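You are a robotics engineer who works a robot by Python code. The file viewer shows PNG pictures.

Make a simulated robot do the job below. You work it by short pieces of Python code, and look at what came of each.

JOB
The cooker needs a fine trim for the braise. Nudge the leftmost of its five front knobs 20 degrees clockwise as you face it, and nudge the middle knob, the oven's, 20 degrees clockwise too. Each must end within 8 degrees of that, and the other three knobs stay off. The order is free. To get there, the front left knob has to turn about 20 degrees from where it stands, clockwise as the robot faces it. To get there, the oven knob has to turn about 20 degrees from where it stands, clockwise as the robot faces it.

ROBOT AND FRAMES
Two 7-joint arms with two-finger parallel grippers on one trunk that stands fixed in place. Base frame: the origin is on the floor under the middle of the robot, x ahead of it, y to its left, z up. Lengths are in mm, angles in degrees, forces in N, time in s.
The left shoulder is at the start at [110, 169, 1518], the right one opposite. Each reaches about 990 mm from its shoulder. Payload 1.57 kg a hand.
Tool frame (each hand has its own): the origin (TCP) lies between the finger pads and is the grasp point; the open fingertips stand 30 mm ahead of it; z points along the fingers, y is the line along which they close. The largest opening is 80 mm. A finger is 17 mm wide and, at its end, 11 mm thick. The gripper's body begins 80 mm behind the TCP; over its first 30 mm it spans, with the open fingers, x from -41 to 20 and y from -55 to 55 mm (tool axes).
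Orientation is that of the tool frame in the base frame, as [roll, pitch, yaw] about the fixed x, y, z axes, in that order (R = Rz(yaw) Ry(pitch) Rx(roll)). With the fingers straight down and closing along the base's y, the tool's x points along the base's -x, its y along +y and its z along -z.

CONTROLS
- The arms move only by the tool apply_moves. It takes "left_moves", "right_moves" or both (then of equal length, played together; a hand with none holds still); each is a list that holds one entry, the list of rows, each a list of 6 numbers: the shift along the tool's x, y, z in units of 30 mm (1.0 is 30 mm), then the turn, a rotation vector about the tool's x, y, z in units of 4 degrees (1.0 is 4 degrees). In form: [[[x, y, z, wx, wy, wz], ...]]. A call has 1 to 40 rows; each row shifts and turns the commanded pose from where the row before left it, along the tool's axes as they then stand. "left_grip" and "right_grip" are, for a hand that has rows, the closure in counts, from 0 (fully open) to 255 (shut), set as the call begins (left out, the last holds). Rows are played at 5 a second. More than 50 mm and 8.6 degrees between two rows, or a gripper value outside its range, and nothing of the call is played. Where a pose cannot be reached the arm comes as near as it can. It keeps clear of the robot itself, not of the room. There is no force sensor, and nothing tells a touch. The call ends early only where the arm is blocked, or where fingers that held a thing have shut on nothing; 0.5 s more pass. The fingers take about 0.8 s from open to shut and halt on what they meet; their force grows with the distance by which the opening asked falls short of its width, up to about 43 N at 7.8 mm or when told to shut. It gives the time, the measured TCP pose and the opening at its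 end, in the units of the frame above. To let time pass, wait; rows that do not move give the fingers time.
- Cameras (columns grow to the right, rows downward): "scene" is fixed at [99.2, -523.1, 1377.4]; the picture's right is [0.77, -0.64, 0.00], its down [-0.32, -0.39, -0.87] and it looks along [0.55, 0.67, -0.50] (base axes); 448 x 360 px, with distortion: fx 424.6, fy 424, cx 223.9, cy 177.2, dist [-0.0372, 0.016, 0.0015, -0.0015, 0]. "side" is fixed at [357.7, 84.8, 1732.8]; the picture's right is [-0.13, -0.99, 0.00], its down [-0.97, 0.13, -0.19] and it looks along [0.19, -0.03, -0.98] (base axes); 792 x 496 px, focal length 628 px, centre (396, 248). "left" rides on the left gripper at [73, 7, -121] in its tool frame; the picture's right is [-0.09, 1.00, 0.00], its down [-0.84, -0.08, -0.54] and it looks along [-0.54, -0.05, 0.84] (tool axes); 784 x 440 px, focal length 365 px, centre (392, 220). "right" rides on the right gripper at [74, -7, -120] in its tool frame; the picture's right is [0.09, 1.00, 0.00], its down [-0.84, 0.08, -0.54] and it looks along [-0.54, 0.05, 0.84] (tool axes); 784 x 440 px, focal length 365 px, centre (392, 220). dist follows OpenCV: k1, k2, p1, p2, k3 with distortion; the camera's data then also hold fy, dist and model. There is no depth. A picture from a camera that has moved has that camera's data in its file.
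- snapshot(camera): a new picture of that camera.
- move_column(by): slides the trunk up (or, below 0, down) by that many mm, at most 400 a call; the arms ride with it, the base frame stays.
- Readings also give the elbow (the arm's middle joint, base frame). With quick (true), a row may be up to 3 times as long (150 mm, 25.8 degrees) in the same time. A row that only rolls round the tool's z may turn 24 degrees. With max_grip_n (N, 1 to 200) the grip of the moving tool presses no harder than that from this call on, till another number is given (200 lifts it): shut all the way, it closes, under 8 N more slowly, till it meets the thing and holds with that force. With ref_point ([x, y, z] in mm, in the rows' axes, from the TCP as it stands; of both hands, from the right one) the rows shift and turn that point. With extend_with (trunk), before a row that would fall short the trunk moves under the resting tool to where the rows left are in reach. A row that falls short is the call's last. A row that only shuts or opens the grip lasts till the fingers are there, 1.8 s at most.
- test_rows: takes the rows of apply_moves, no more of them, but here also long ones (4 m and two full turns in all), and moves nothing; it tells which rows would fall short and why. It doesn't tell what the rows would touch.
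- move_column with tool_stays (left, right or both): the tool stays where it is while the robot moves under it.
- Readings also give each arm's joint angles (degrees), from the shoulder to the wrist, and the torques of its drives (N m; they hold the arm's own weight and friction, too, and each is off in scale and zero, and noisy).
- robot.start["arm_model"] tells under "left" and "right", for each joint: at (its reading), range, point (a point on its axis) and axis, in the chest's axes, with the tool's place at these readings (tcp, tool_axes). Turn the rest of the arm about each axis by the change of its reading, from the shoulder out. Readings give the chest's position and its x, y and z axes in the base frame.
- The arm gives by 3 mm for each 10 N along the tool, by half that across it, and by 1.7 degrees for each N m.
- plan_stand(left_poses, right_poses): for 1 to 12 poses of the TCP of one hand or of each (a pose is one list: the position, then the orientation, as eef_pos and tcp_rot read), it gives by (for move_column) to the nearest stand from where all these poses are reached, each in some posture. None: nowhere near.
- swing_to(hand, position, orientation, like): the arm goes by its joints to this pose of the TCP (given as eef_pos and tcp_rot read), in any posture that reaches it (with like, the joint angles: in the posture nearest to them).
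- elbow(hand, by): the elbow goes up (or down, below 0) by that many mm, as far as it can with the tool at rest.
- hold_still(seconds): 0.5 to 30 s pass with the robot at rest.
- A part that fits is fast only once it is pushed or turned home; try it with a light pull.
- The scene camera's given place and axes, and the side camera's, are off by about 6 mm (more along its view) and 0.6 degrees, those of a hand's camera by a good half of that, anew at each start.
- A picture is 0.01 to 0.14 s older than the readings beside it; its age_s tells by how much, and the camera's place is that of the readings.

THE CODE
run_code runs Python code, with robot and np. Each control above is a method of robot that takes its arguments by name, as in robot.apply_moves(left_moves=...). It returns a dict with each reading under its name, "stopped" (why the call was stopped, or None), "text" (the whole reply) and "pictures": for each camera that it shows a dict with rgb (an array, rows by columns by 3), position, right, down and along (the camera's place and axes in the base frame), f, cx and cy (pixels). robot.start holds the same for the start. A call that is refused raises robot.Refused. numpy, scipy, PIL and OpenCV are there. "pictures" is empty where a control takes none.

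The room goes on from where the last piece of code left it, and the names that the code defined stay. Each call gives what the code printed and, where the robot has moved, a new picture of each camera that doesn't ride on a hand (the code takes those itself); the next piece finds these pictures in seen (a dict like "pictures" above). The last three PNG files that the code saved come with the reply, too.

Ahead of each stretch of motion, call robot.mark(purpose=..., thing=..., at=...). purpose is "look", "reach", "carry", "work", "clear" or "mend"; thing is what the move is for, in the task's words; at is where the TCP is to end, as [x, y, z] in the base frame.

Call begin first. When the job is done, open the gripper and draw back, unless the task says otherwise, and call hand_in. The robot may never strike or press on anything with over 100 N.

Request:
begin()

```text
The code runs in /workdir/runs/start0.
clock: 0.0
left_eef_pos: [633.6, 313.5, 960.1]
left_tcp_rot: [-179.9, 0.0, -179.9]
left_grip_width: 80.1
left_joint angles: [55.9, 19.0, -27.4, 7.0, -26.7, -32.2, -9.3]
left_joint torques: [0.47, 11.03, -4.75, 2.17, -0.05, 0.04, -0.13]
left_elbow: [438.2, 282.1, 1241.2]
right_eef_pos: [664.6, -254.4, 1032.9]
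right_tcp_rot: [180.0, -0.1, 179.9]
right_grip_width: 79.9
right_joint angles: [-31.0, 32.7, 27.8, -4.7, -6.9, -25.3, -22.6]
right_joint torques: [0.82, 10.25, -2.79, 3.05, -0.08, -0.1, -0.08]
right_elbow: [496.4, -184.5, 1368.5]
trunk travel left (down, up): [-832.0, 58.0]
chest position: [5.4, 0.7, 1433.1]
chest axes: [[1.0, -0.0002, -0.0033], [0.0002, 1.0, -0.0005], [0.0033, 0.0005, 1.0]]
at 0 s; pictures: scene, side
```

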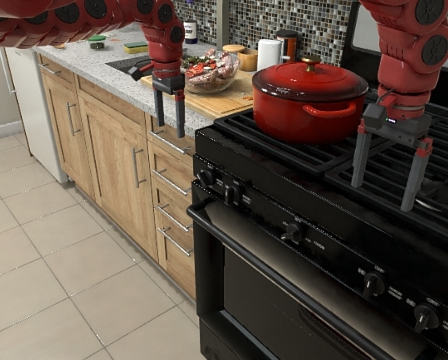

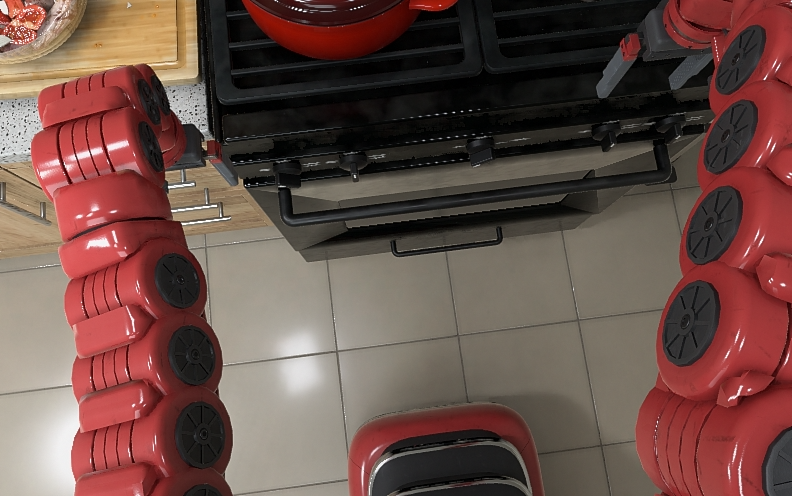

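```python
from PIL import Image
import cv2, json
print(robot.start.keys())
print(robot.start['arm_model'])
P={}
for c in ['scene','side','left','right']:
    r=robot.snapshot(camera=c); P[c]=r['pictures'][c]
    print(c,{k:v for k,v in P[c].items() if k!='rgb'})
def crop(p,box,s,name,gamma=1.0):
    a=p['rgb'] if isinstance(p,dict) else p
    a=(255*(a/255.)**gamma).astype(np.uint8)
    im=Image.fromarray(a).crop(box); im=im.resize((int(im.width*s),int(im.height*s)),Image.BICUBIC); im.save(name)
crop(P['scene'],(180,140,448,360),4.5,'a.png',0.6)
crop(P['side'],(230,90,730,240),3,'b.png',0.6)
Image.fromarray(np.vstack([P['left']['rgb'],P['right']['rgb']])).save('c.png')
```

```text
dict_keys(['stopped', 'text', 'clock', 'left_eef_pos', 'left_tcp_rot', 'left_grip_width', 'left_joint angles', 'left_joint torques', 'left_elbow', 'right_eef_pos', 'right_tcp_rot', 'right_grip_width', 'right_joint angles', 'right_joint torques', 'right_elbow', 'trunk travel left (down, up)', 'chest position', 'chest axes', 'pictures', 'arm_model'])
{'left': {'at': [55.95, 18.95, -27.4, 7.03, -26.65, -32.19, -9.35], 'range': [[-141.0, 141.0], [-24.0, 37.0], [-36.0, 36.0], [-17.0, 37.0], [-164.0, 164.0], [-39.0, 39.0], [-172.0, 172.0]], 'point': [[104.9, 168.7, 86.0], [135.8, 213.6, -98.8], [208.9, 274.2, -157.9], [434.3, 280.1, -192.9], [490.7, 289.5, -185.9], [626.1, 311.8, -252.5], [626.4, 311.8, -312.5]], 'axis': [[-0.0033, -0.0005, 1.0], [2.4855, -1.68, 0.0075], [0.6068, 0.9052, 1.677], [0.3712, -3.5594, 1.787], [-0.9793, -0.1626, -0.1204], [0.4907, -2.9596, 0.0047], [-0.0059, 0.0006, 1.0]], 'slides': [False, False, False, False, False, False, False], 'tcp': [627.3, 311.7, -467.5], 'tool_axes': [[-1.0, -0.0012, -0.0059], [-0.0012, 1.0, -0.0006], [0.0059, -0.0006, -1.0]]}, 'right': {'at': [-31.01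, 32.72, 27.79, -4.69, -6.86, -25.3, -22.64], 'range': [[-141.0, 141.0], [-24.0, 37.0], [-36.0, 36.0], [-17.0, 37.0], [-164.0, 164.0], [-39.0, 39.0], [-172.0, 172.0]], 'point': [[104.9, -170.1, 85.8], [177.0, -127.0, -71.3], [282.9, -94.7, -55.5], [492.2, -187.9, -64.4], [543.8, -209.4, -78.2], [657.0, -256.2, -179.5], [657.3, -256.2, -239.5]], 'axis': [[0.0033, 0.0005, -1.0], [1.5453, -2.5714, 0.004], [0.25, 0.1472, -1.9788], [-1.6331, -3.6203, -0.4756], [0.8964, -0.3729, -0.2395], [-1.1543, -2.769, -0.0091], [0.005, 0.0012, -1.0]], 'slides': [False, False, False, False, False, False, False], 'tcp': [658.0, -256.0, -394.5], 'tool_axes': [[-1.0, -0.0002, -0.005], [-0.0002, 1.0, 0.0012], [0.005, 0.0012, -1.0]]}}
scene {'position': array([  99.2, -523.1, 1377.4]), 'right': array([ 0.772 , -0.6357,  0.    ]), 'down': array([-0.3183, -0.3865, -0.8656]), 'along': array([ 0.5502,  0.6682, -0.5007]), 'f': 424.6, 'cx': 223.9, 'cy': 177.2, 'fy': 424.0, 'dist': array([-0.0372,  0.016 ,  0.0015, -0.0015,  0.    ]), 'model': 'radial', 'age_s': 0.118}
side {'position': array([ 357.7,   84.8, 1732.8]), 'right': array([-0.1306, -0.9914,  0.    ]), 'down': array([-0.9729,  0.1282, -0.1923]), 'along': array([ 0.1907, -0.0251, -0.9813]), 'f': 628.3, 'cx': 396.0, 'cy': 248.0, 'age_s': 0.131}
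left {'position': array([ 560.1,  319.4, 1079.8]), 'right': array([ 0.0912,  0.9958, -0.0022]), 'down': array([ 0.8368, -0.0755,  0.5423]), 'along': array([ 0.5398, -0.0513, -0.8402]), 'f': 364.8, 'cx': 392.0, 'cy': 220.0, 'age_s': 0.116}
right {'position': array([ 590.4, -260.7, 1154.2]), 'right': array([-9.310e-02,  9.957e-01,  5.000e-04]), 'down': array([0.8376, 0.0781, 0.5406]), 'along': array([ 0.5382,  0.0507, -0.8413]), 'f': 364.8, 'cx': 392.0, 'cy': 220.0, 'age_s': 0.134}
at 0 s; pictures: a.png, b.png, c.png
```

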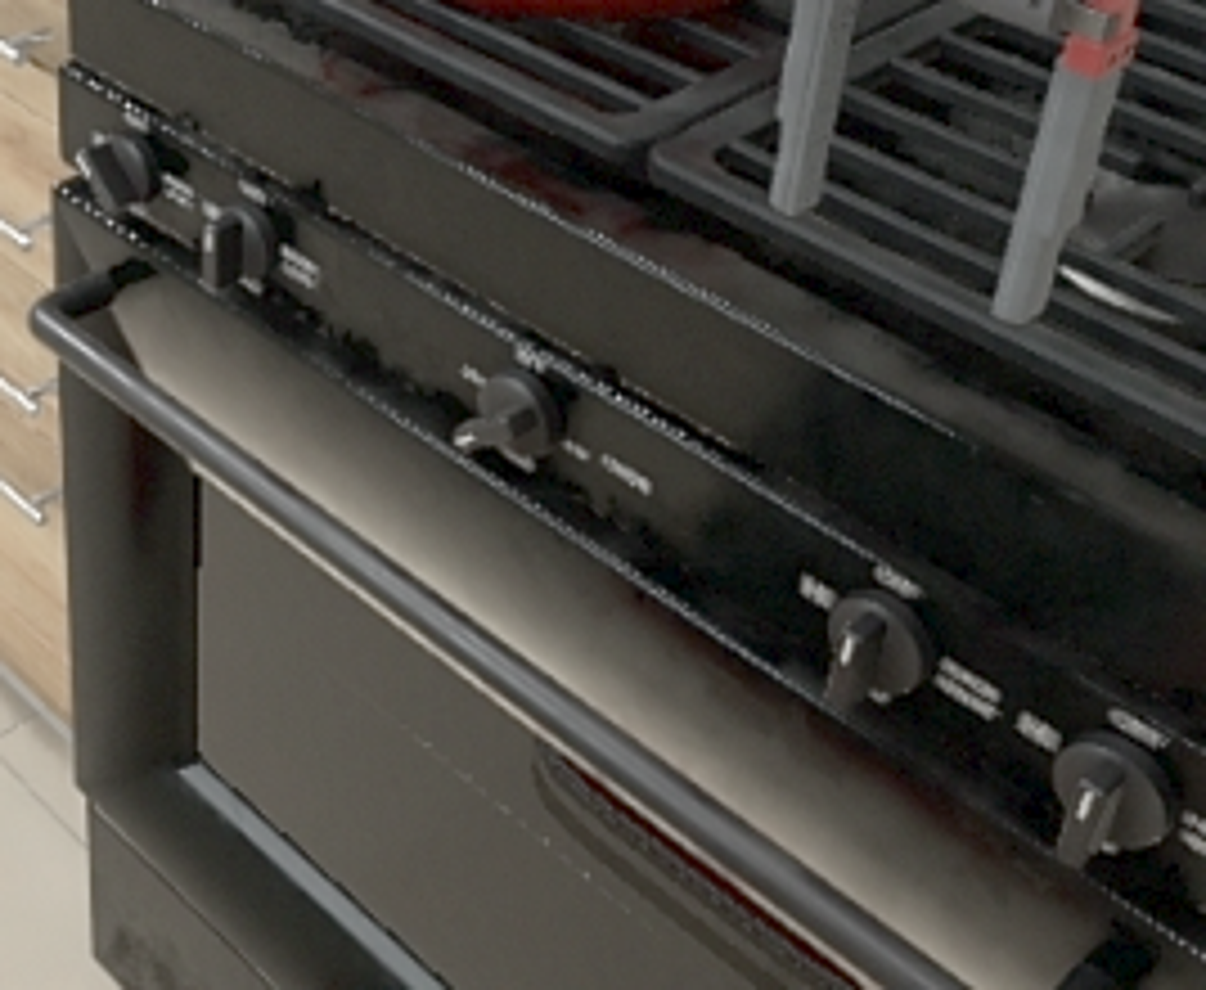

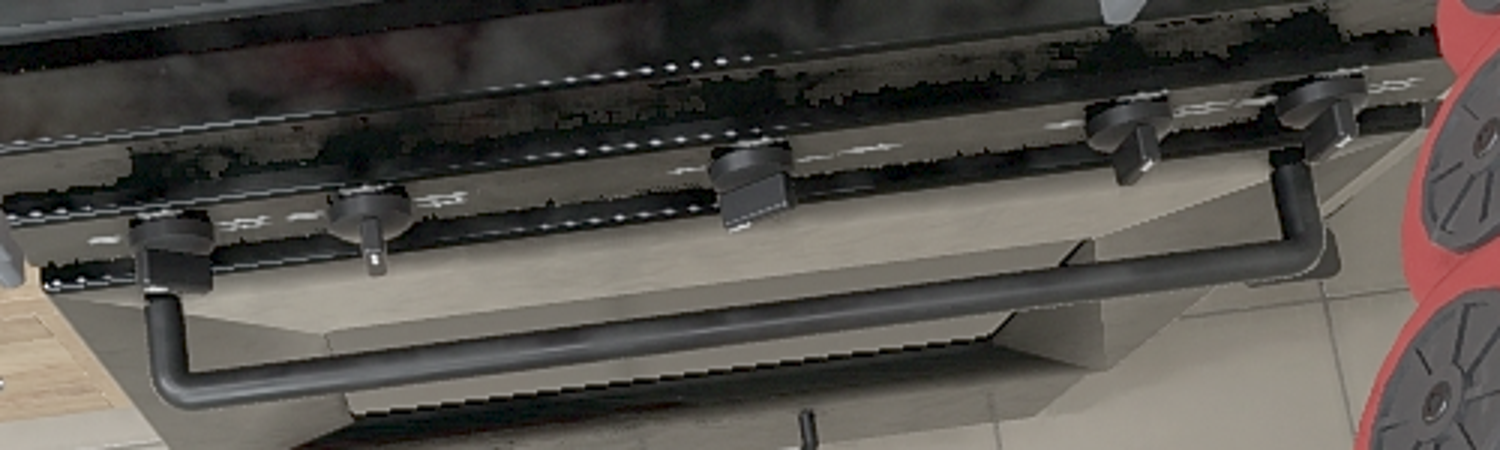

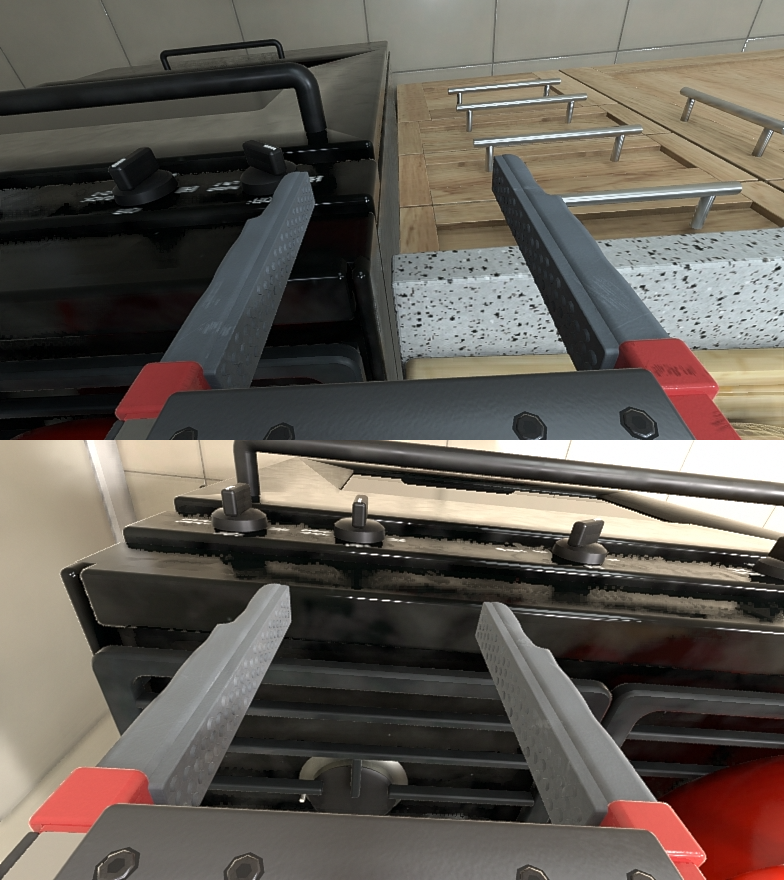

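```python
def grid(p,box,s,gamma=0.55,step=10):
    a=p['rgb']; a=(255*(a/255.)**gamma).astype(np.uint8)
    x0,y0,x1,y1=box
    im=cv2.resize(a[y0:y1,x0:x1],None,fx=s,fy=s,interpolation=cv2.INTER_CUBIC)
    for x in range((x0//step+1)*step,x1,step):
        X=int((x-x0+.5)*s); cv2.line(im,(X,0),(X,8),(255,255,0),1); cv2.putText(im,str(x),(X-12,20),0,0.4,(255,255,0),1)
    for y in range((y0//step+1)*step,y1,step):
        Y=int((y-y0+.5)*s); cv2.line(im,(0,Y),(8,Y),(255,255,0),1); cv2.putText(im,str(y),(10,Y+4),0,0.4,(255,255,0),1)
    for x in range((x0//step+1)*step,x1,step):
        for y in range((y0//step+1)*step,y1,step):
            cv2.circle(im,(int((x-x0+.5)*s),int((y-y0+.5)*s)),1,(0,255,0),-1)
    return im
def tile(p,cs,h=25,s=10,**k):
    return np.hstack([grid(p,(x-h,y-h,x+h,y+h),s,**k) for x,y in cs])
Image.fromarray(np.vstack([tile(P['scene'],[(206,178),(232,195),(294,234)]),tile(P['side'],[(288,172),(354,166),(481,152)])])).save('a.png')
Image.fromarray(grid(P['left'],(90,125,320,225),6)).save('b.png')
Image.fromarray(tile(P['right'],[(240,70),(358,82),(580,103)],h=36,s=7)).save('c.png')
```

```text
at 0 s; pictures: a.png, b.png, c.png
```

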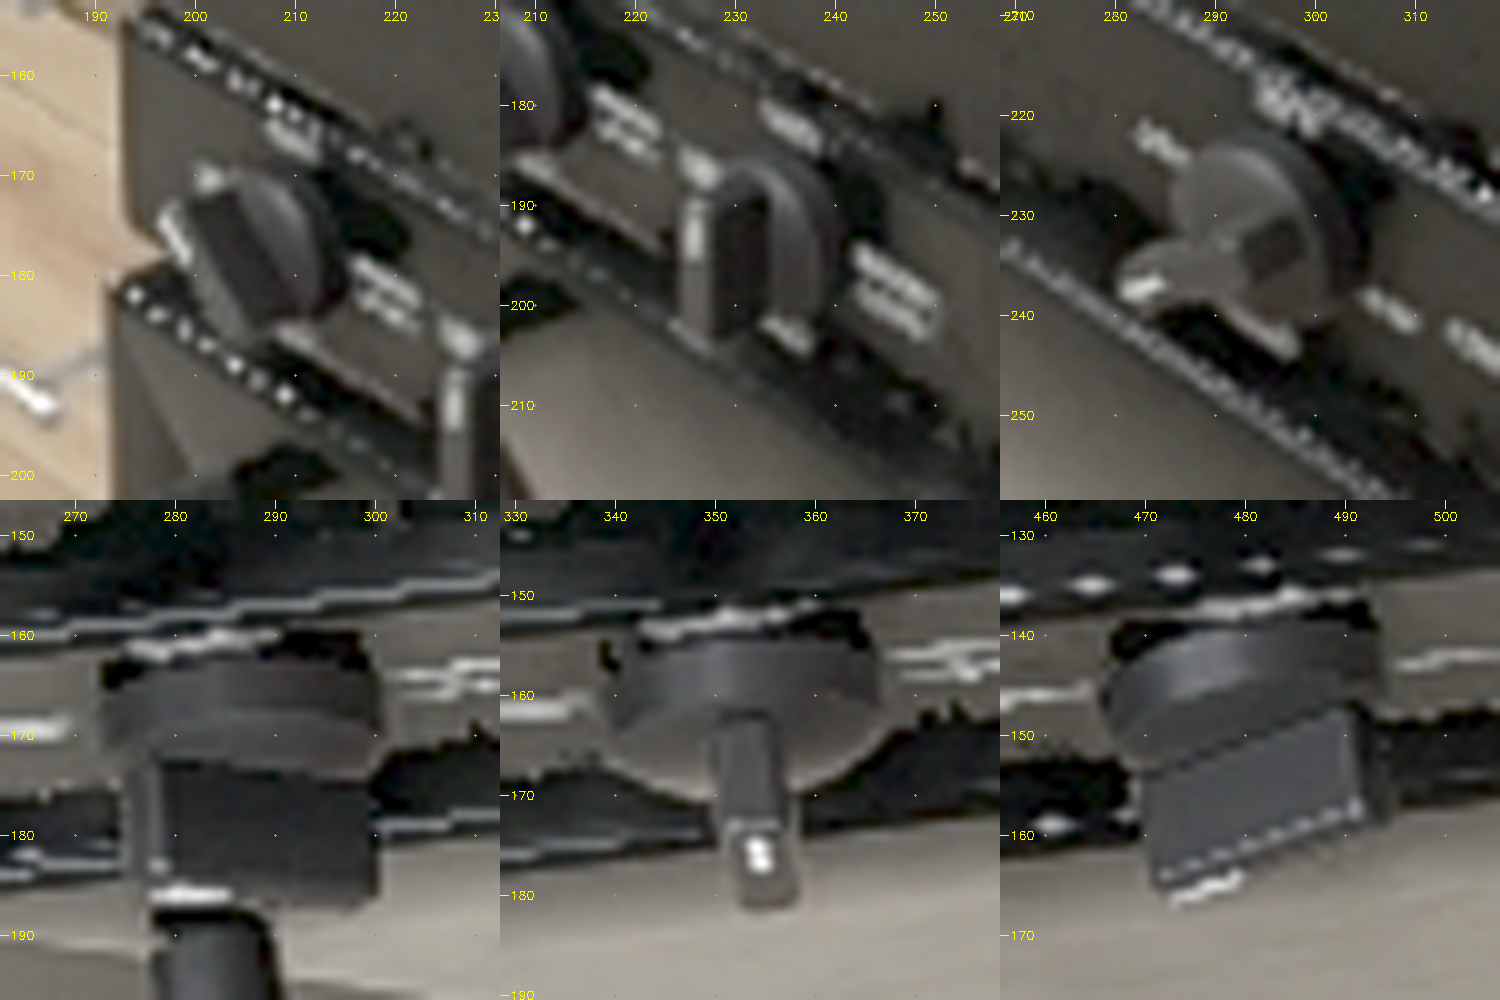

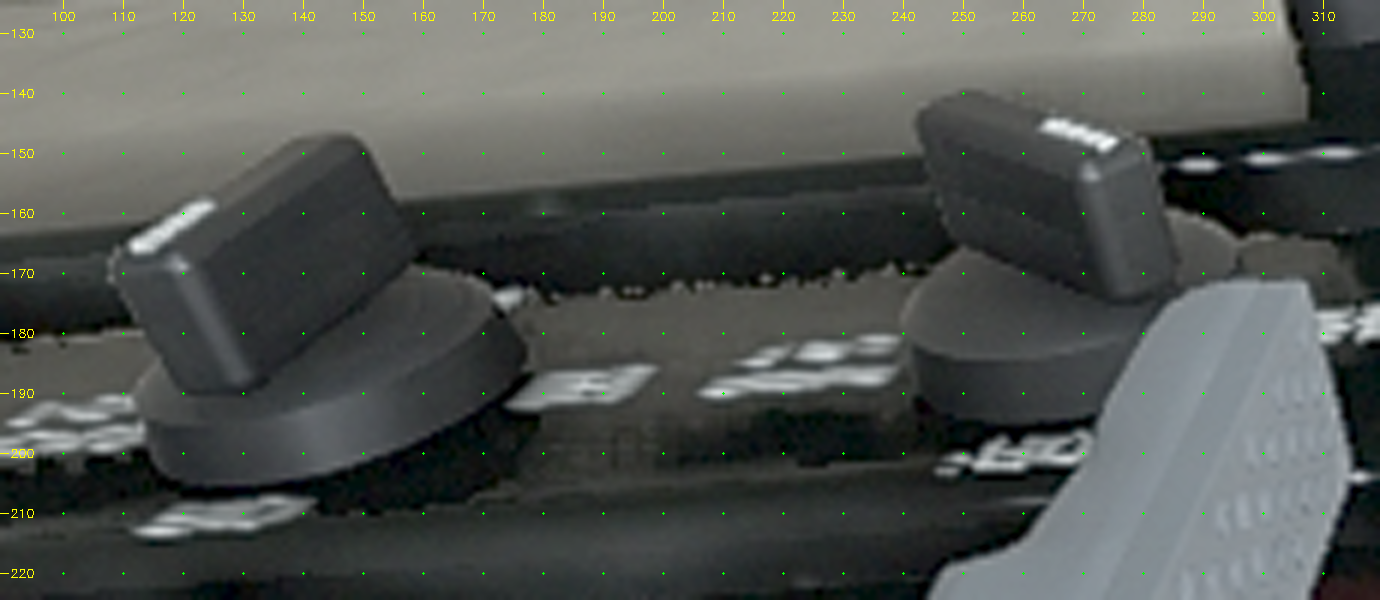

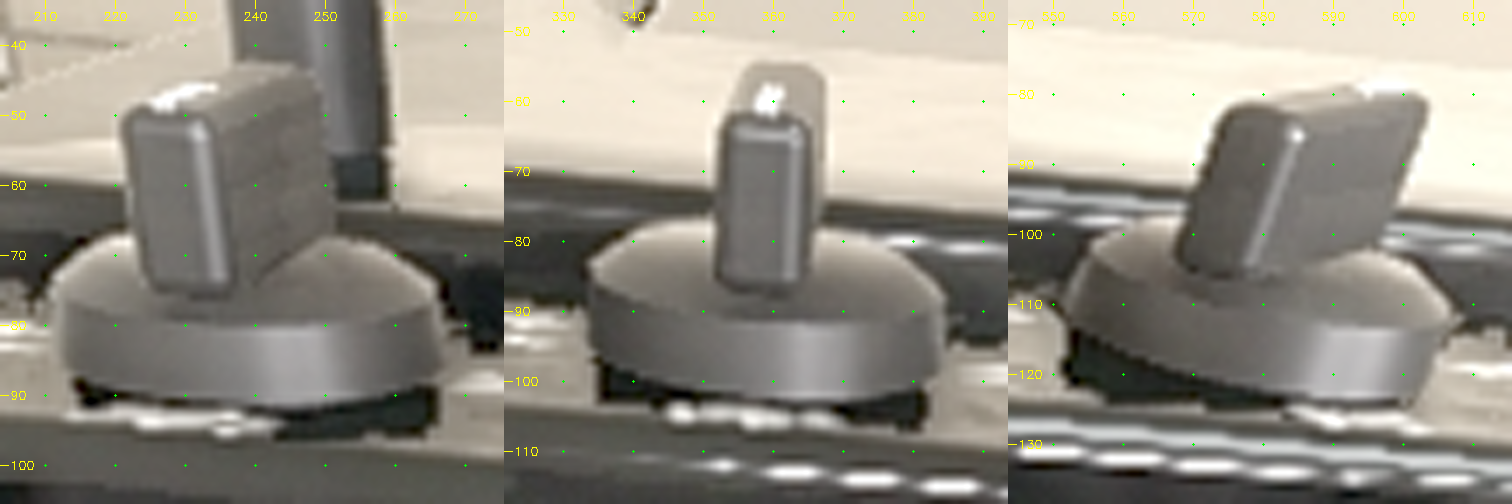

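```python
from scipy.spatial.transform import Rotation as Ro
from scipy.optimize import least_squares
np.set_printoptions(precision=2,suppress=True)
def proj(p,X):
    X=np.atleast_2d(X)-p['position']
    x=X@p['right']/(X@p['along']); y=X@p['down']/(X@p['along'])
    if 'dist' in p:
        k1,k2,p1,p2,k3=p['dist']; r2=x*x+y*y; k=1+k1*r2+k2*r2*r2+k3*r2**3
        x,y=x*k+2*p1*x*y+p2*(r2+2*x*x), y*k+p1*(r2+2*y*y)+2*p2*x*y
    return np.stack([p['cx']+p['f']*x,p['cy']+p.get('fy',p['f'])*y],1)
def tri(obs,x0=(650,0,850)):
    f=lambda X: np.concatenate([proj(p,X)[0]-uv for p,uv in obs])
    r=least_squares(f,x0); return r.x,r.fun
M={1:{'scene':(198,175.7),'side':(281.6,186),'left':(269.3,146.8)},
2:{'scene':(225.8,192.3),'side':(354.4,175.7),'left':(118,162.3)},
3:{'scene':(282.5,237.1),'side':(476.2,165.4),'right':(597,79.3)},
4:{'scene':(368,284.4),'side':(612.2,143.8),'right':(359.5,59.5)},
5:{'scene':(420.6,318.6),'side':(677.5,135.8),'right':(229.5,47.3)}}
for k,o in M.items():
    print(k,*tri([(P[c],np.array(uv)) for c,uv in o.items()]))
```

```text
1 [645.98 224.66 839.93] [ 4.77  2.37 -5.01  0.47 -1.4  -0.49]
2 [646.94 116.21 842.05] [ 5.1   2.75 -5.03  0.52 -1.16 -0.38]
3 [642.17 -75.24 823.74] [6.49 4.61 0.13 1.63 2.9  0.93]
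4 [ 639.32 -277.37  853.69] [ 7.72  1.4   2.59  1.43  4.58 -0.44]
5 [ 637.9 -372.6  859.7] [ 7.89 -1.62  2.67  0.85  4.42 -1.98]
at 0 s; pictures: none, as the robot has not moved
```

```python
def pose(r,h):
    return np.array(r[h+'_eef_pos'],float),Ro.from_euler('xyz',r[h+'_tcp_rot'],degrees=True).as_matrix()
for h in ['left','right']:
    p,R=pose(robot.start,h)
    for s in (-1,1):
        X=p+R@np.array([0,s*45.5,30])
        print(h,s,X,proj(P['scene'],X),proj(P['side'],X),proj(P[h],X))
Image.fromarray(np.vstack([tile(P['scene'],[(170,125),(358,180),(408,200)],gamma=.8),tile(P['side'],[(228,172),(606,85),(678,78)],gamma=.8)])).save('a.png')
Image.fromarray(np.vstack([tile(P['left'],[(290,195),(515,180)],h=35,s=9,gamma=.7),tile(P['right'],[(270,165),(500,185)],h=35,s=9,gamma=1)])).save('b.png')
Image.fromarray(np.vstack([tile(P['scene'],[(373,284),(422,316),(200,210)]),tile(P['side'],[(607,135),(670,128),(290,212)])])).save('c.png')
```

```text
left -1 [633.68 267.95 930.18] [[187.3  141.27]] [[232.38 179.82]] [[296.07 185.96]]
left 1 [633.52 358.95 930.02] [[167.11 129.89]] [[163.96 188.58]] [[495.58 169.17]]
right -1 [ 664.47 -299.9  1002.9 ] [[415.22 214.97]] [[669.4   81.86]] [[290.39 169.61]]
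right 1 [ 664.63 -208.9  1002.9 ] [[365.02 190.82]] [[597.7   90.63]] [[487.76 186.55]]
at 0 s; pictures: a.png, b.png, c.png
```

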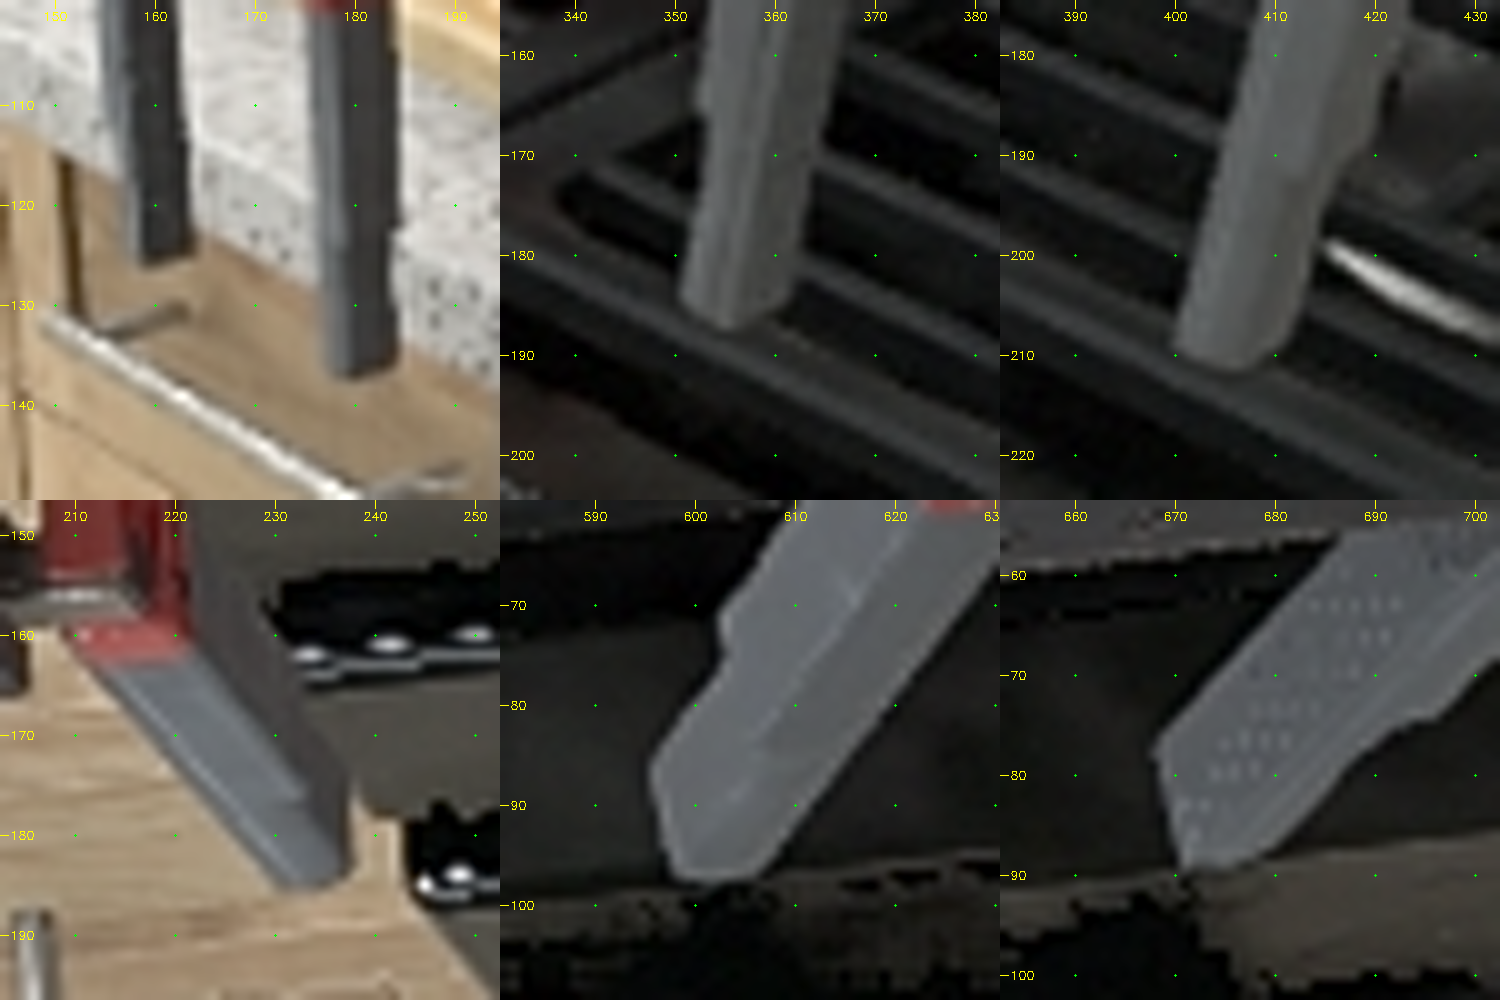

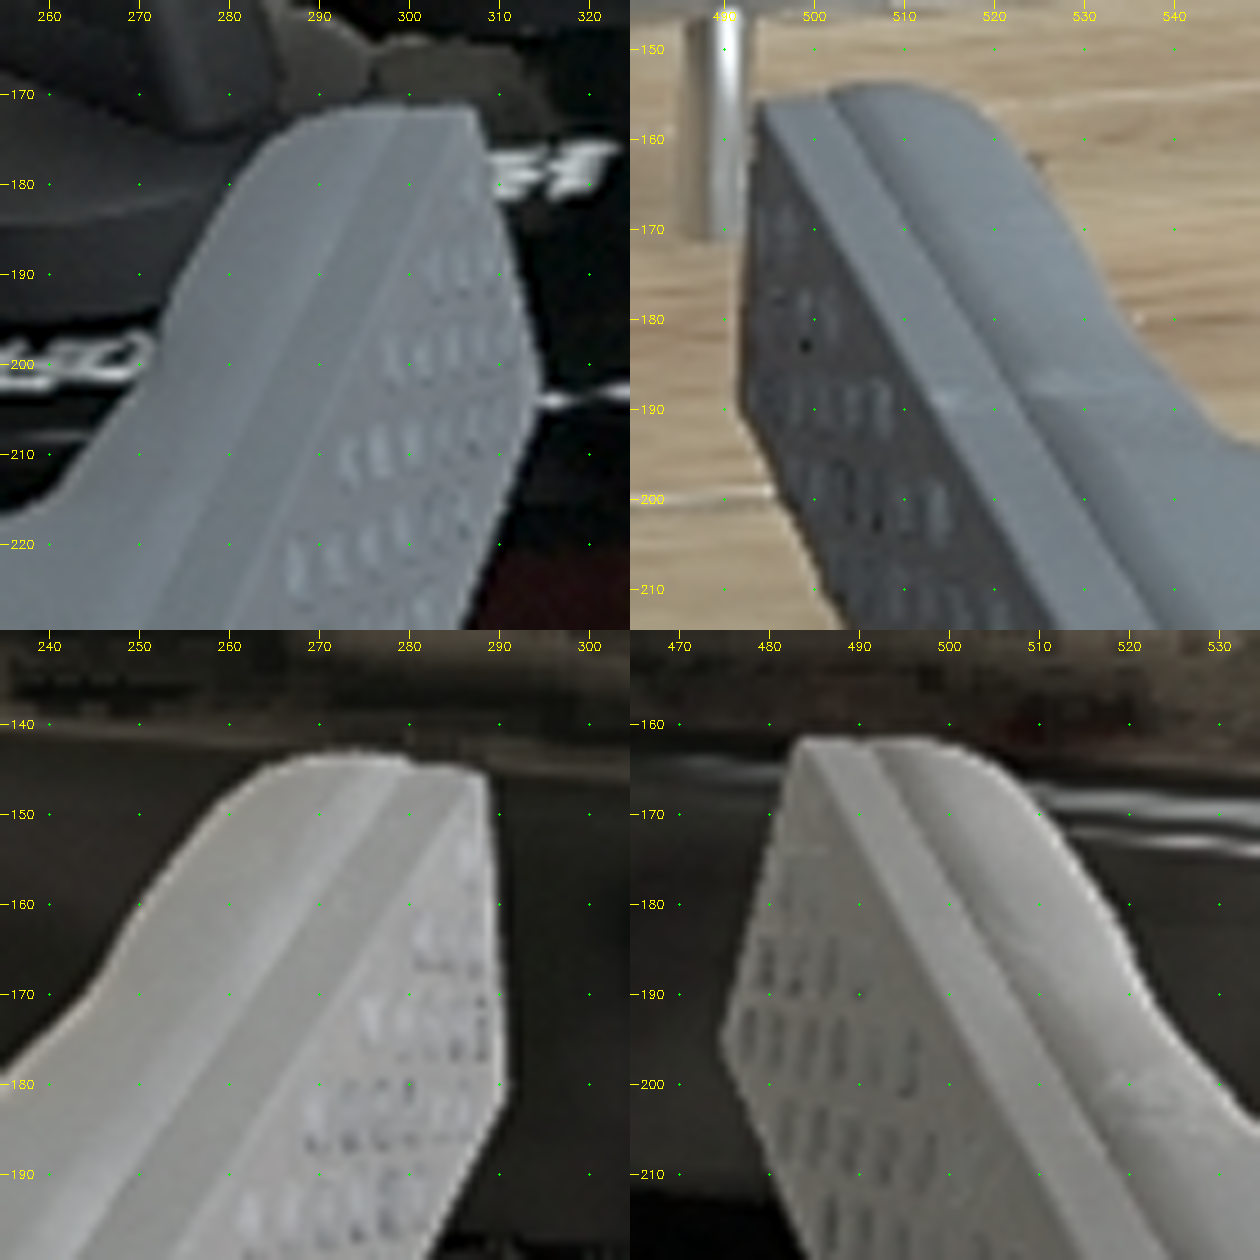

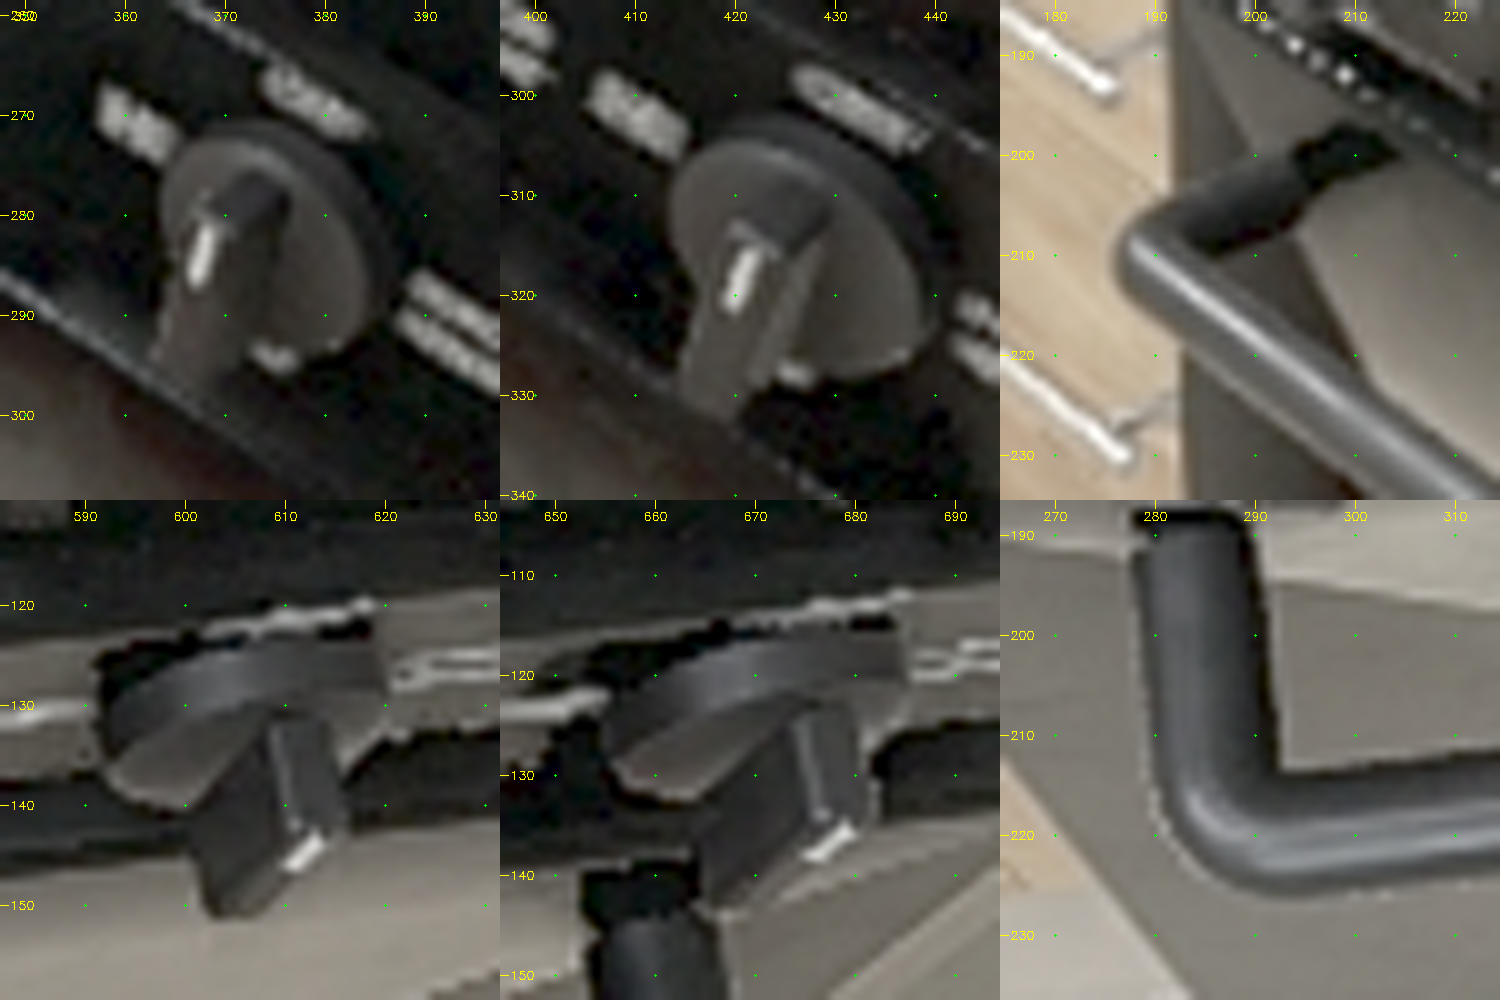

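```python
def corr(p,d):
    A=np.stack([p['right'],p['down'],p['along']],1)
    U,_,Vt=np.linalg.svd(A); A=U@Vt
    q=dict(p); q['position']=p['position']+A@d[:3]
    B=A@Ro.from_rotvec(np.radians(d[3:])).as_matrix()
    q['right'],q['down'],q['along']=B.T
    return q
cams=['scene','side','left','right']
M[4]['scene']=(367.8,284.0);M[4]['side']=(611.8,144.8);M[5]['scene']=(420.8,318.4);M[5]['side']=(677.3,136.7)
pads={'left':[((1,-1),(307.2,171.8)),((-1,-1),(314.8,204.5)),((1,1),(493.5,155.8)),((-1,1),(491.4,189.5))],
'right':[((1,-1),(288.4,145.7)),((-1,-1),(291,181)),((1,1),(483.3,161.5)),((-1,1),(474.5,196))]}
tips=[('scene','left',-1,(180.6,135.5)),('scene','left',1,(160.4,124.3)),('scene','right',1,(356,184)),('scene','right',-1,(406.2,208.5)),('side','left',-1,(233.3,180.5)),('side','right',1,(601.5,91.5)),('side','right',-1,(673.8,83))]
ends=[('left',1,1,(275,148.3)),('left',1,-1,(263.6,145.3)),('left',2,1,(112,165.8)),('left',2,-1,(124.3,158.8)),('side',1,1,(277.8,185.8)),('side',1,-1,(285.4,186.1)),('side',3,1,(472.7,166.4)),('side',3,-1,(479.6,164.3)),('scene',5,1,(421.7,315.5)),('scene',5,-1,(419.8,321.2)),('scene',4,1,(368.4,281.2)),('scene',4,-1,(367.2,286.8)),('scene',1,1,(196.9,173.5)),('scene',1,-1,(199.2,178.2))]
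def unpack(v):
    D={c:v[6*i:6*i+6] for i,c in enumerate(cams)}
    C=v[24:27];psi=np.radians(v[27]);s={1:v[28],2:v[29],3:0,4:v[30],5:v[31]};th={1:v[32],2:0,3:v[33],4:0,5:0}
    n=np.array([np.cos(psi),np.sin(psi),0]);u=np.array([-np.sin(psi),np.cos(psi),0])
    return D,{k:C+s[k]*u for k in s},n,u,th,v[34],v[35],v[36],v[37]
Z=np.array([0,0,1.])
def fdir(u,t): t=np.radians(t); return Z*np.cos(t)-u*np.sin(t)
def res(v):
    D,C,n,u,th,r,hl,w,zt=unpack(v); Q={c:corr(P[c],D[c]) for c in cams}; o=[]
    for k in M:
        for c,uv in M[k].items(): o+=list((proj(Q[c],C[k]+r*fdir(u,th[k]))[0]-uv)/0.4)
    for c,k,e,uv in ends: o+=list((proj(Q[c],C[k]+(r+e*hl)*fdir(u,th[k]))[0]-uv)/0.5)
    for h in pads:
        p,R=pose(robot.start,h)
        for (a,b),uv in pads[h]: o+=list((proj(Q[h],p+R@np.array([a*w,b*40,zt]))[0]-uv)/0.7)
    for c,h,s,uv in tips:
        p,R=pose(robot.start,h); o+=list((proj(Q[c],p+R@np.array([0,s*45.5,zt]))[0]-uv)/0.9)
    for c in cams:
        k=1 if c in('scene','side') else .6
        o+=list(D[c]/(k*np.array([4,4,7,.45,.45,.45])))
    o+=[(zt-30)/0.7,(w-8.3)/1,(r-10)/4]
    return np.array(o)
v0=np.r_[np.zeros(24),642,-80,835,0,300,200,-200,-300,-45,-130,10,5,8,30]
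S=least_squares(res,v0); D,C,n,u,th,r,hl,w,zt=unpack(S.x)
print(S.cost,D,C,n,S.x[27],th,r,hl,w,zt,sep='\n'); print(S.fun)
print(np.sqrt(np.diag(np.linalg.inv(S.jac.T@S.jac)))[24:])
Q={c:corr(P[c],D[c]) for c in cams}
print('handle',tri([(Q['scene'],np.array((187.5,209.5))),(Q['side'],np.array((286.5,220.5))),(Q['left'],np.array((305,70)))]))
```

```text
18.067504747136162
{'scene': array([ 4.02,  3.36, -2.35, -0.61,  0.73, -0.11]), 'side': array([-2.53, -1.35,  3.75, -0.01,  0.03, -0.25]), 'left': array([-2.34, -1.88,  4.75, -0.06, -0.11, -0.05]), 'right': array([ 1.15,  1.66, 12.88,  0.05,  0.29,  0.24])}
{1: array([649.31, 211.2 , 822.8 ]), 2: array([649.33, 111.38, 822.8 ]), 3: array([649.38, -82.41, 822.8 ]), 4: array([ 649.43, -277.52,  822.8 ]), 5: array([ 649.46, -377.8 ,  822.8 ])}
[1. 0. 0.]
0.014371476579068825
{1: np.float64(-52.504467996615396), 2: 0, 3: np.float64(-133.75013784390575), 4: 0, 5: 0}
11.65609164424066
6.610816045924028
8.135134435431775
29.473063762591188
[-0.04  0.38  0.13 -0.13 -0.05  0.06  0.12  0.04 -0.17  1.07  0.33 -0.06
  0.8  -0.04 -0.24 -0.21  0.12 -0.49  0.06  0.22  0.22 -0.22  0.21  0.86
 -0.17 -0.13  0.3   0.04  0.06 -0.55 -0.06  0.08  0.3   0.1   0.26  0.72
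 -0.83 -0.48 -0.32 -0.41  0.46  0.4  -0.12  0.5   0.   -0.67  0.11  0.07
 -0.16 -0.12  0.23  0.3  -0.13 -0.   -0.4   0.35  0.14 -0.33 -0.11 -0.12
  0.15 -0.76 -0.11  0.01 -0.08  0.36  0.48 -0.68 -0.07  0.3  -0.63  0.62
 -0.09  0.   -0.26 -0.38 -0.18 -0.57  0.37  0.29 -0.71 -0.47  0.16 -1.04
 -0.29  0.05 -0.52  0.06  1.    0.84 -0.34 -1.35  1.61 -0.24 -0.63 -0.34
  0.54 -0.03  0.06 -0.55 -0.98 -0.78  1.13 -0.22 -0.4  -0.17  0.48  0.69
  3.07  0.2   1.07  0.88 -0.75 -0.16  0.41]
[0.52 1.66 1.22 0.08 1.15 1.69 1.62 1.72 2.28 7.32 0.8  0.22 0.12 0.67]
handle (array([618.23, 232.76, 732.46]), array([-0.95,  0.22, -0.02,  1.86, -0.17,  1.23]))
at 0 s; pictures: none, as the robot has not moved
```

```python
def knob_lines(c,t,n=np.array([1.,0,0]),u=np.array([0,1.,0]),L=21,T=5.3,H=19,Rr=22,Hb=9):
    f=fdir(u,t); g=np.cross(n,f); ls=[]
    cs=[(1,1),(1,-1),(-1,-1),(-1,1),(1,1)]
    for d in (0,H): ls.append(np.array([c+n*d+f*L*a+g*T*b for a,b in cs]))
    for a,b in cs[:4]: ls.append(np.array([c+n*d+f*L*a+g*T*b for d in (0,H)]))
    for d in (H,H+Hb): ls.append(np.array([c+n*d+Rr*fdir(u,a) for a in range(0,361,10)]))
    return ls
def over(p,c,t,h=25,s=10,gamma=.55,**k):
    x,y=np.round(proj(p,c+[12,0,0])[0]).astype(int)
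    x=int(np.clip(x,h,p['rgb'].shape[1]-h));y=int(np.clip(y,h,p['rgb'].shape[0]-h))
    im=grid(p,(x-h,y-h,x+h,y+h),s,gamma=gamma)
    for l in knob_lines(c,t,**k):
        uv=(proj(p,l)-[x-h,y-h]+.5)*s
        cv2.polylines(im,[np.round(uv).astype(np.int32)],False,(255,60,60),1,cv2.LINE_AA)
    return im
Image.fromarray(np.vstack([np.hstack([over(Q['scene'],C[k],th[k],h=24),over(Q['side'],C[k],th[k],h=24),over(Q[h],C[k],th[k],h=40,s=6)]) for k,h in[(1,'left'),(2,'left'),(3,'right')]])).save('a.png')
```

```text
at 0 s; pictures: a.png
```

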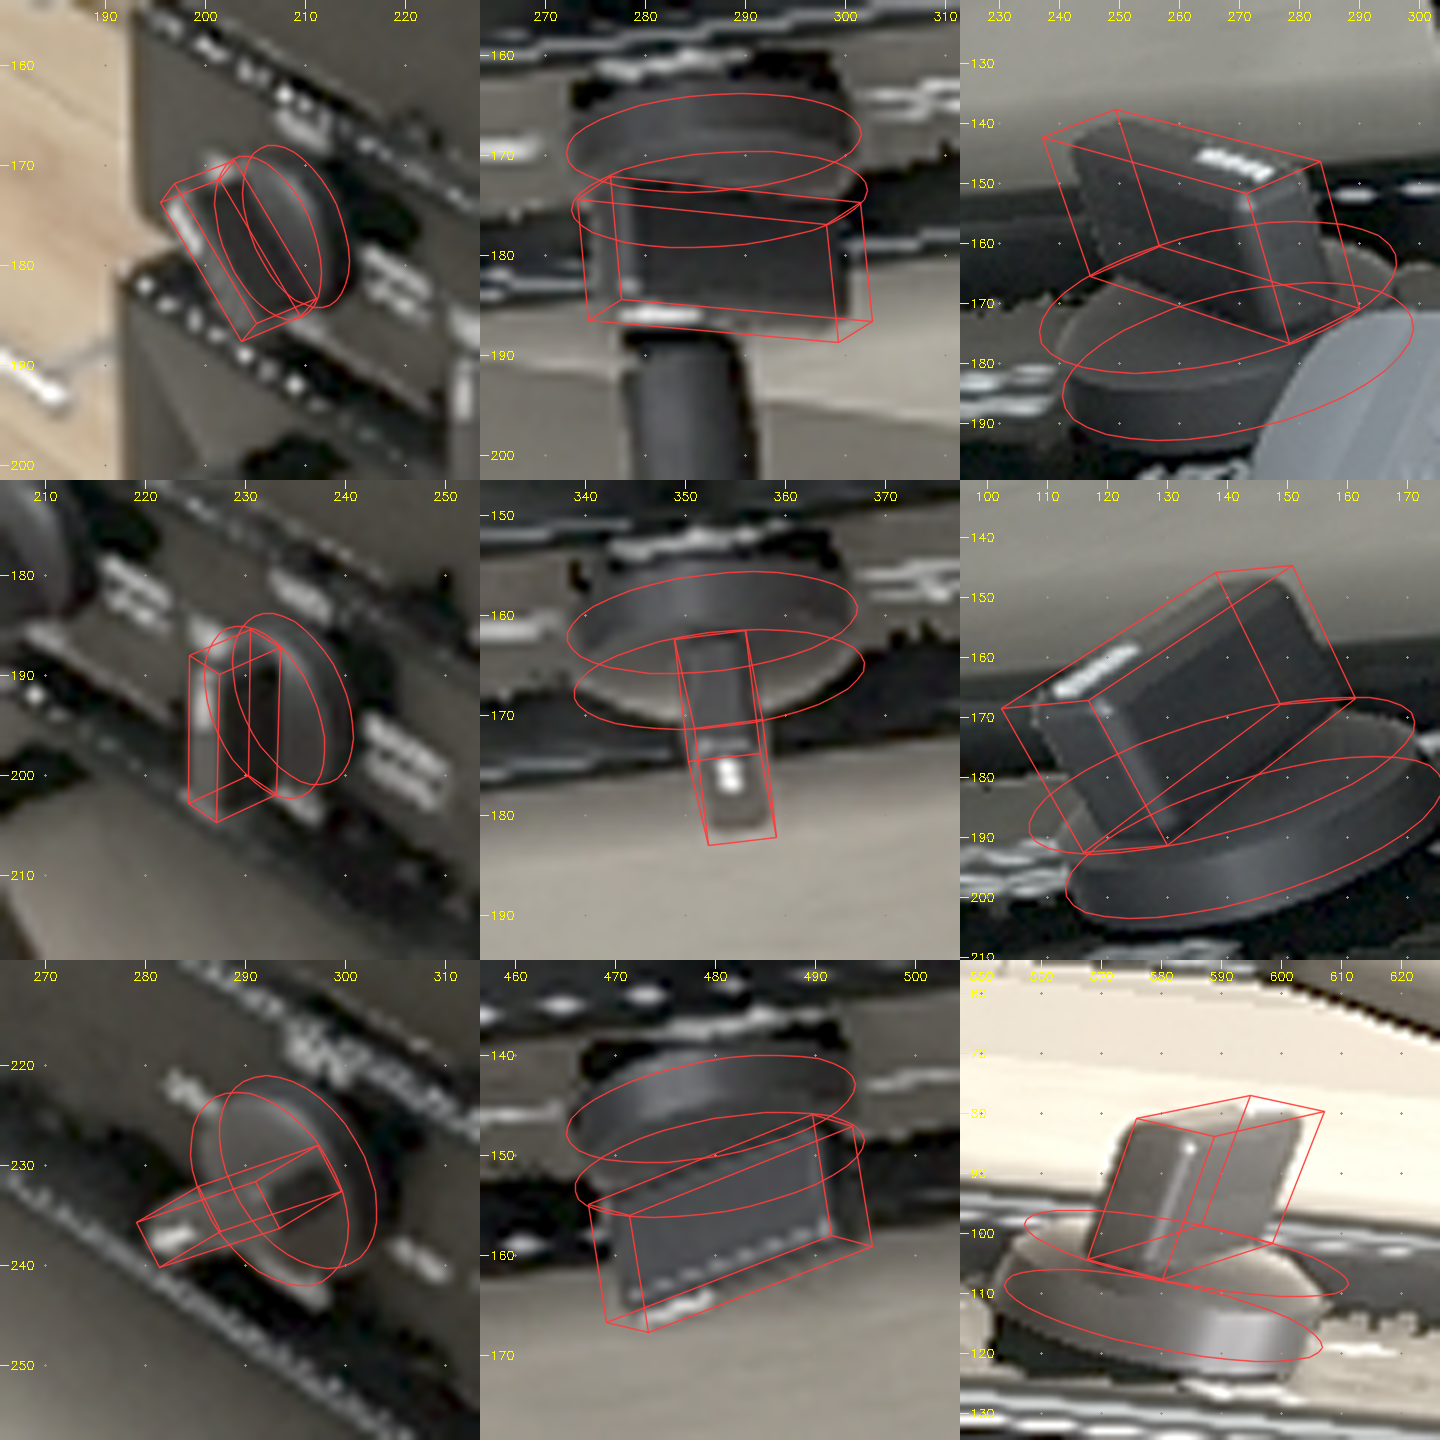

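```python
X_=np.array([1.,0,0]);Y_=np.array([0,1.,0])
def Rk(t,pitch=0):
    x=fdir(Y_,t); z=X_; R=np.stack([x,np.cross(z,x),z],1)
    return Ro.from_euler('y',pitch,degrees=True).as_matrix()@R
def eul(R): return Ro.from_matrix(R).as_euler('xyz',degrees=True).tolist()
for h,k,ts in [('left',1,(128,-52)),('left',3,(235,55)),('right',3,(235,55))]:
    for t in ts:
        ps=[[580,C[k][1],823]+eul(Rk(t)),[634,C[k][1],823]+eul(Rk(t)),[634,C[k][1],823]+eul(Rk(t+20))]
        print(h,k,t,robot.plan_stand(**{h+'_poses':[[float(a) for a in p] for p in ps]})['text'])
AM=robot.start['arm_model']
CA=np.array(robot.start['chest axes']).T; CP=np.array(robot.start['chest position'])
def fk(h,q,dz=0):
    m=AM[h]; R=np.eye(3); t=np.zeros(3); pts=[]
    for i in range(7):
        p=np.array(m['point'][i]); pts.append(R@p+t)
        Ri=Ro.from_rotvec(np.array(m['axis'][i])*np.radians(q[i]-m['at'][i])).as_matrix()
        t=R@(p-Ri@p)+t; R=R@Ri
    o=CP+[0,0,dz]
    return o+CA@(R@np.array(m['tcp'])+t), CA@R@np.array(m['tool_axes']).T, o+np.array(pts)@CA.T
print(fk('left',AM['left']['at']))
```

```text
left 1 128 by: -200.0
left 1 -52 by: -200.0
left 3 235 by: -300.0
left 3 55 by: -300.0
right 3 235 by: -200.0
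right 3 55 by: -200.0
(array([631.22, 312.04, 963.37]), array([[-1., -0.,  0.],
       [-0.,  1., -0.],
       [-0., -0., -1.]]), array([[ 110.62,  169.42, 1518.67],
       [ 140.92,  214.22, 1333.75],
       [ 213.83,  274.78, 1274.37],
       [ 439.12,  280.62, 1238.63],
       [ 495.54,  290.01, 1245.44],
       [ 630.73,  312.25, 1178.38],
       [ 630.83,  312.22, 1118.38]]))
at 0 s; pictures: scene, side
```

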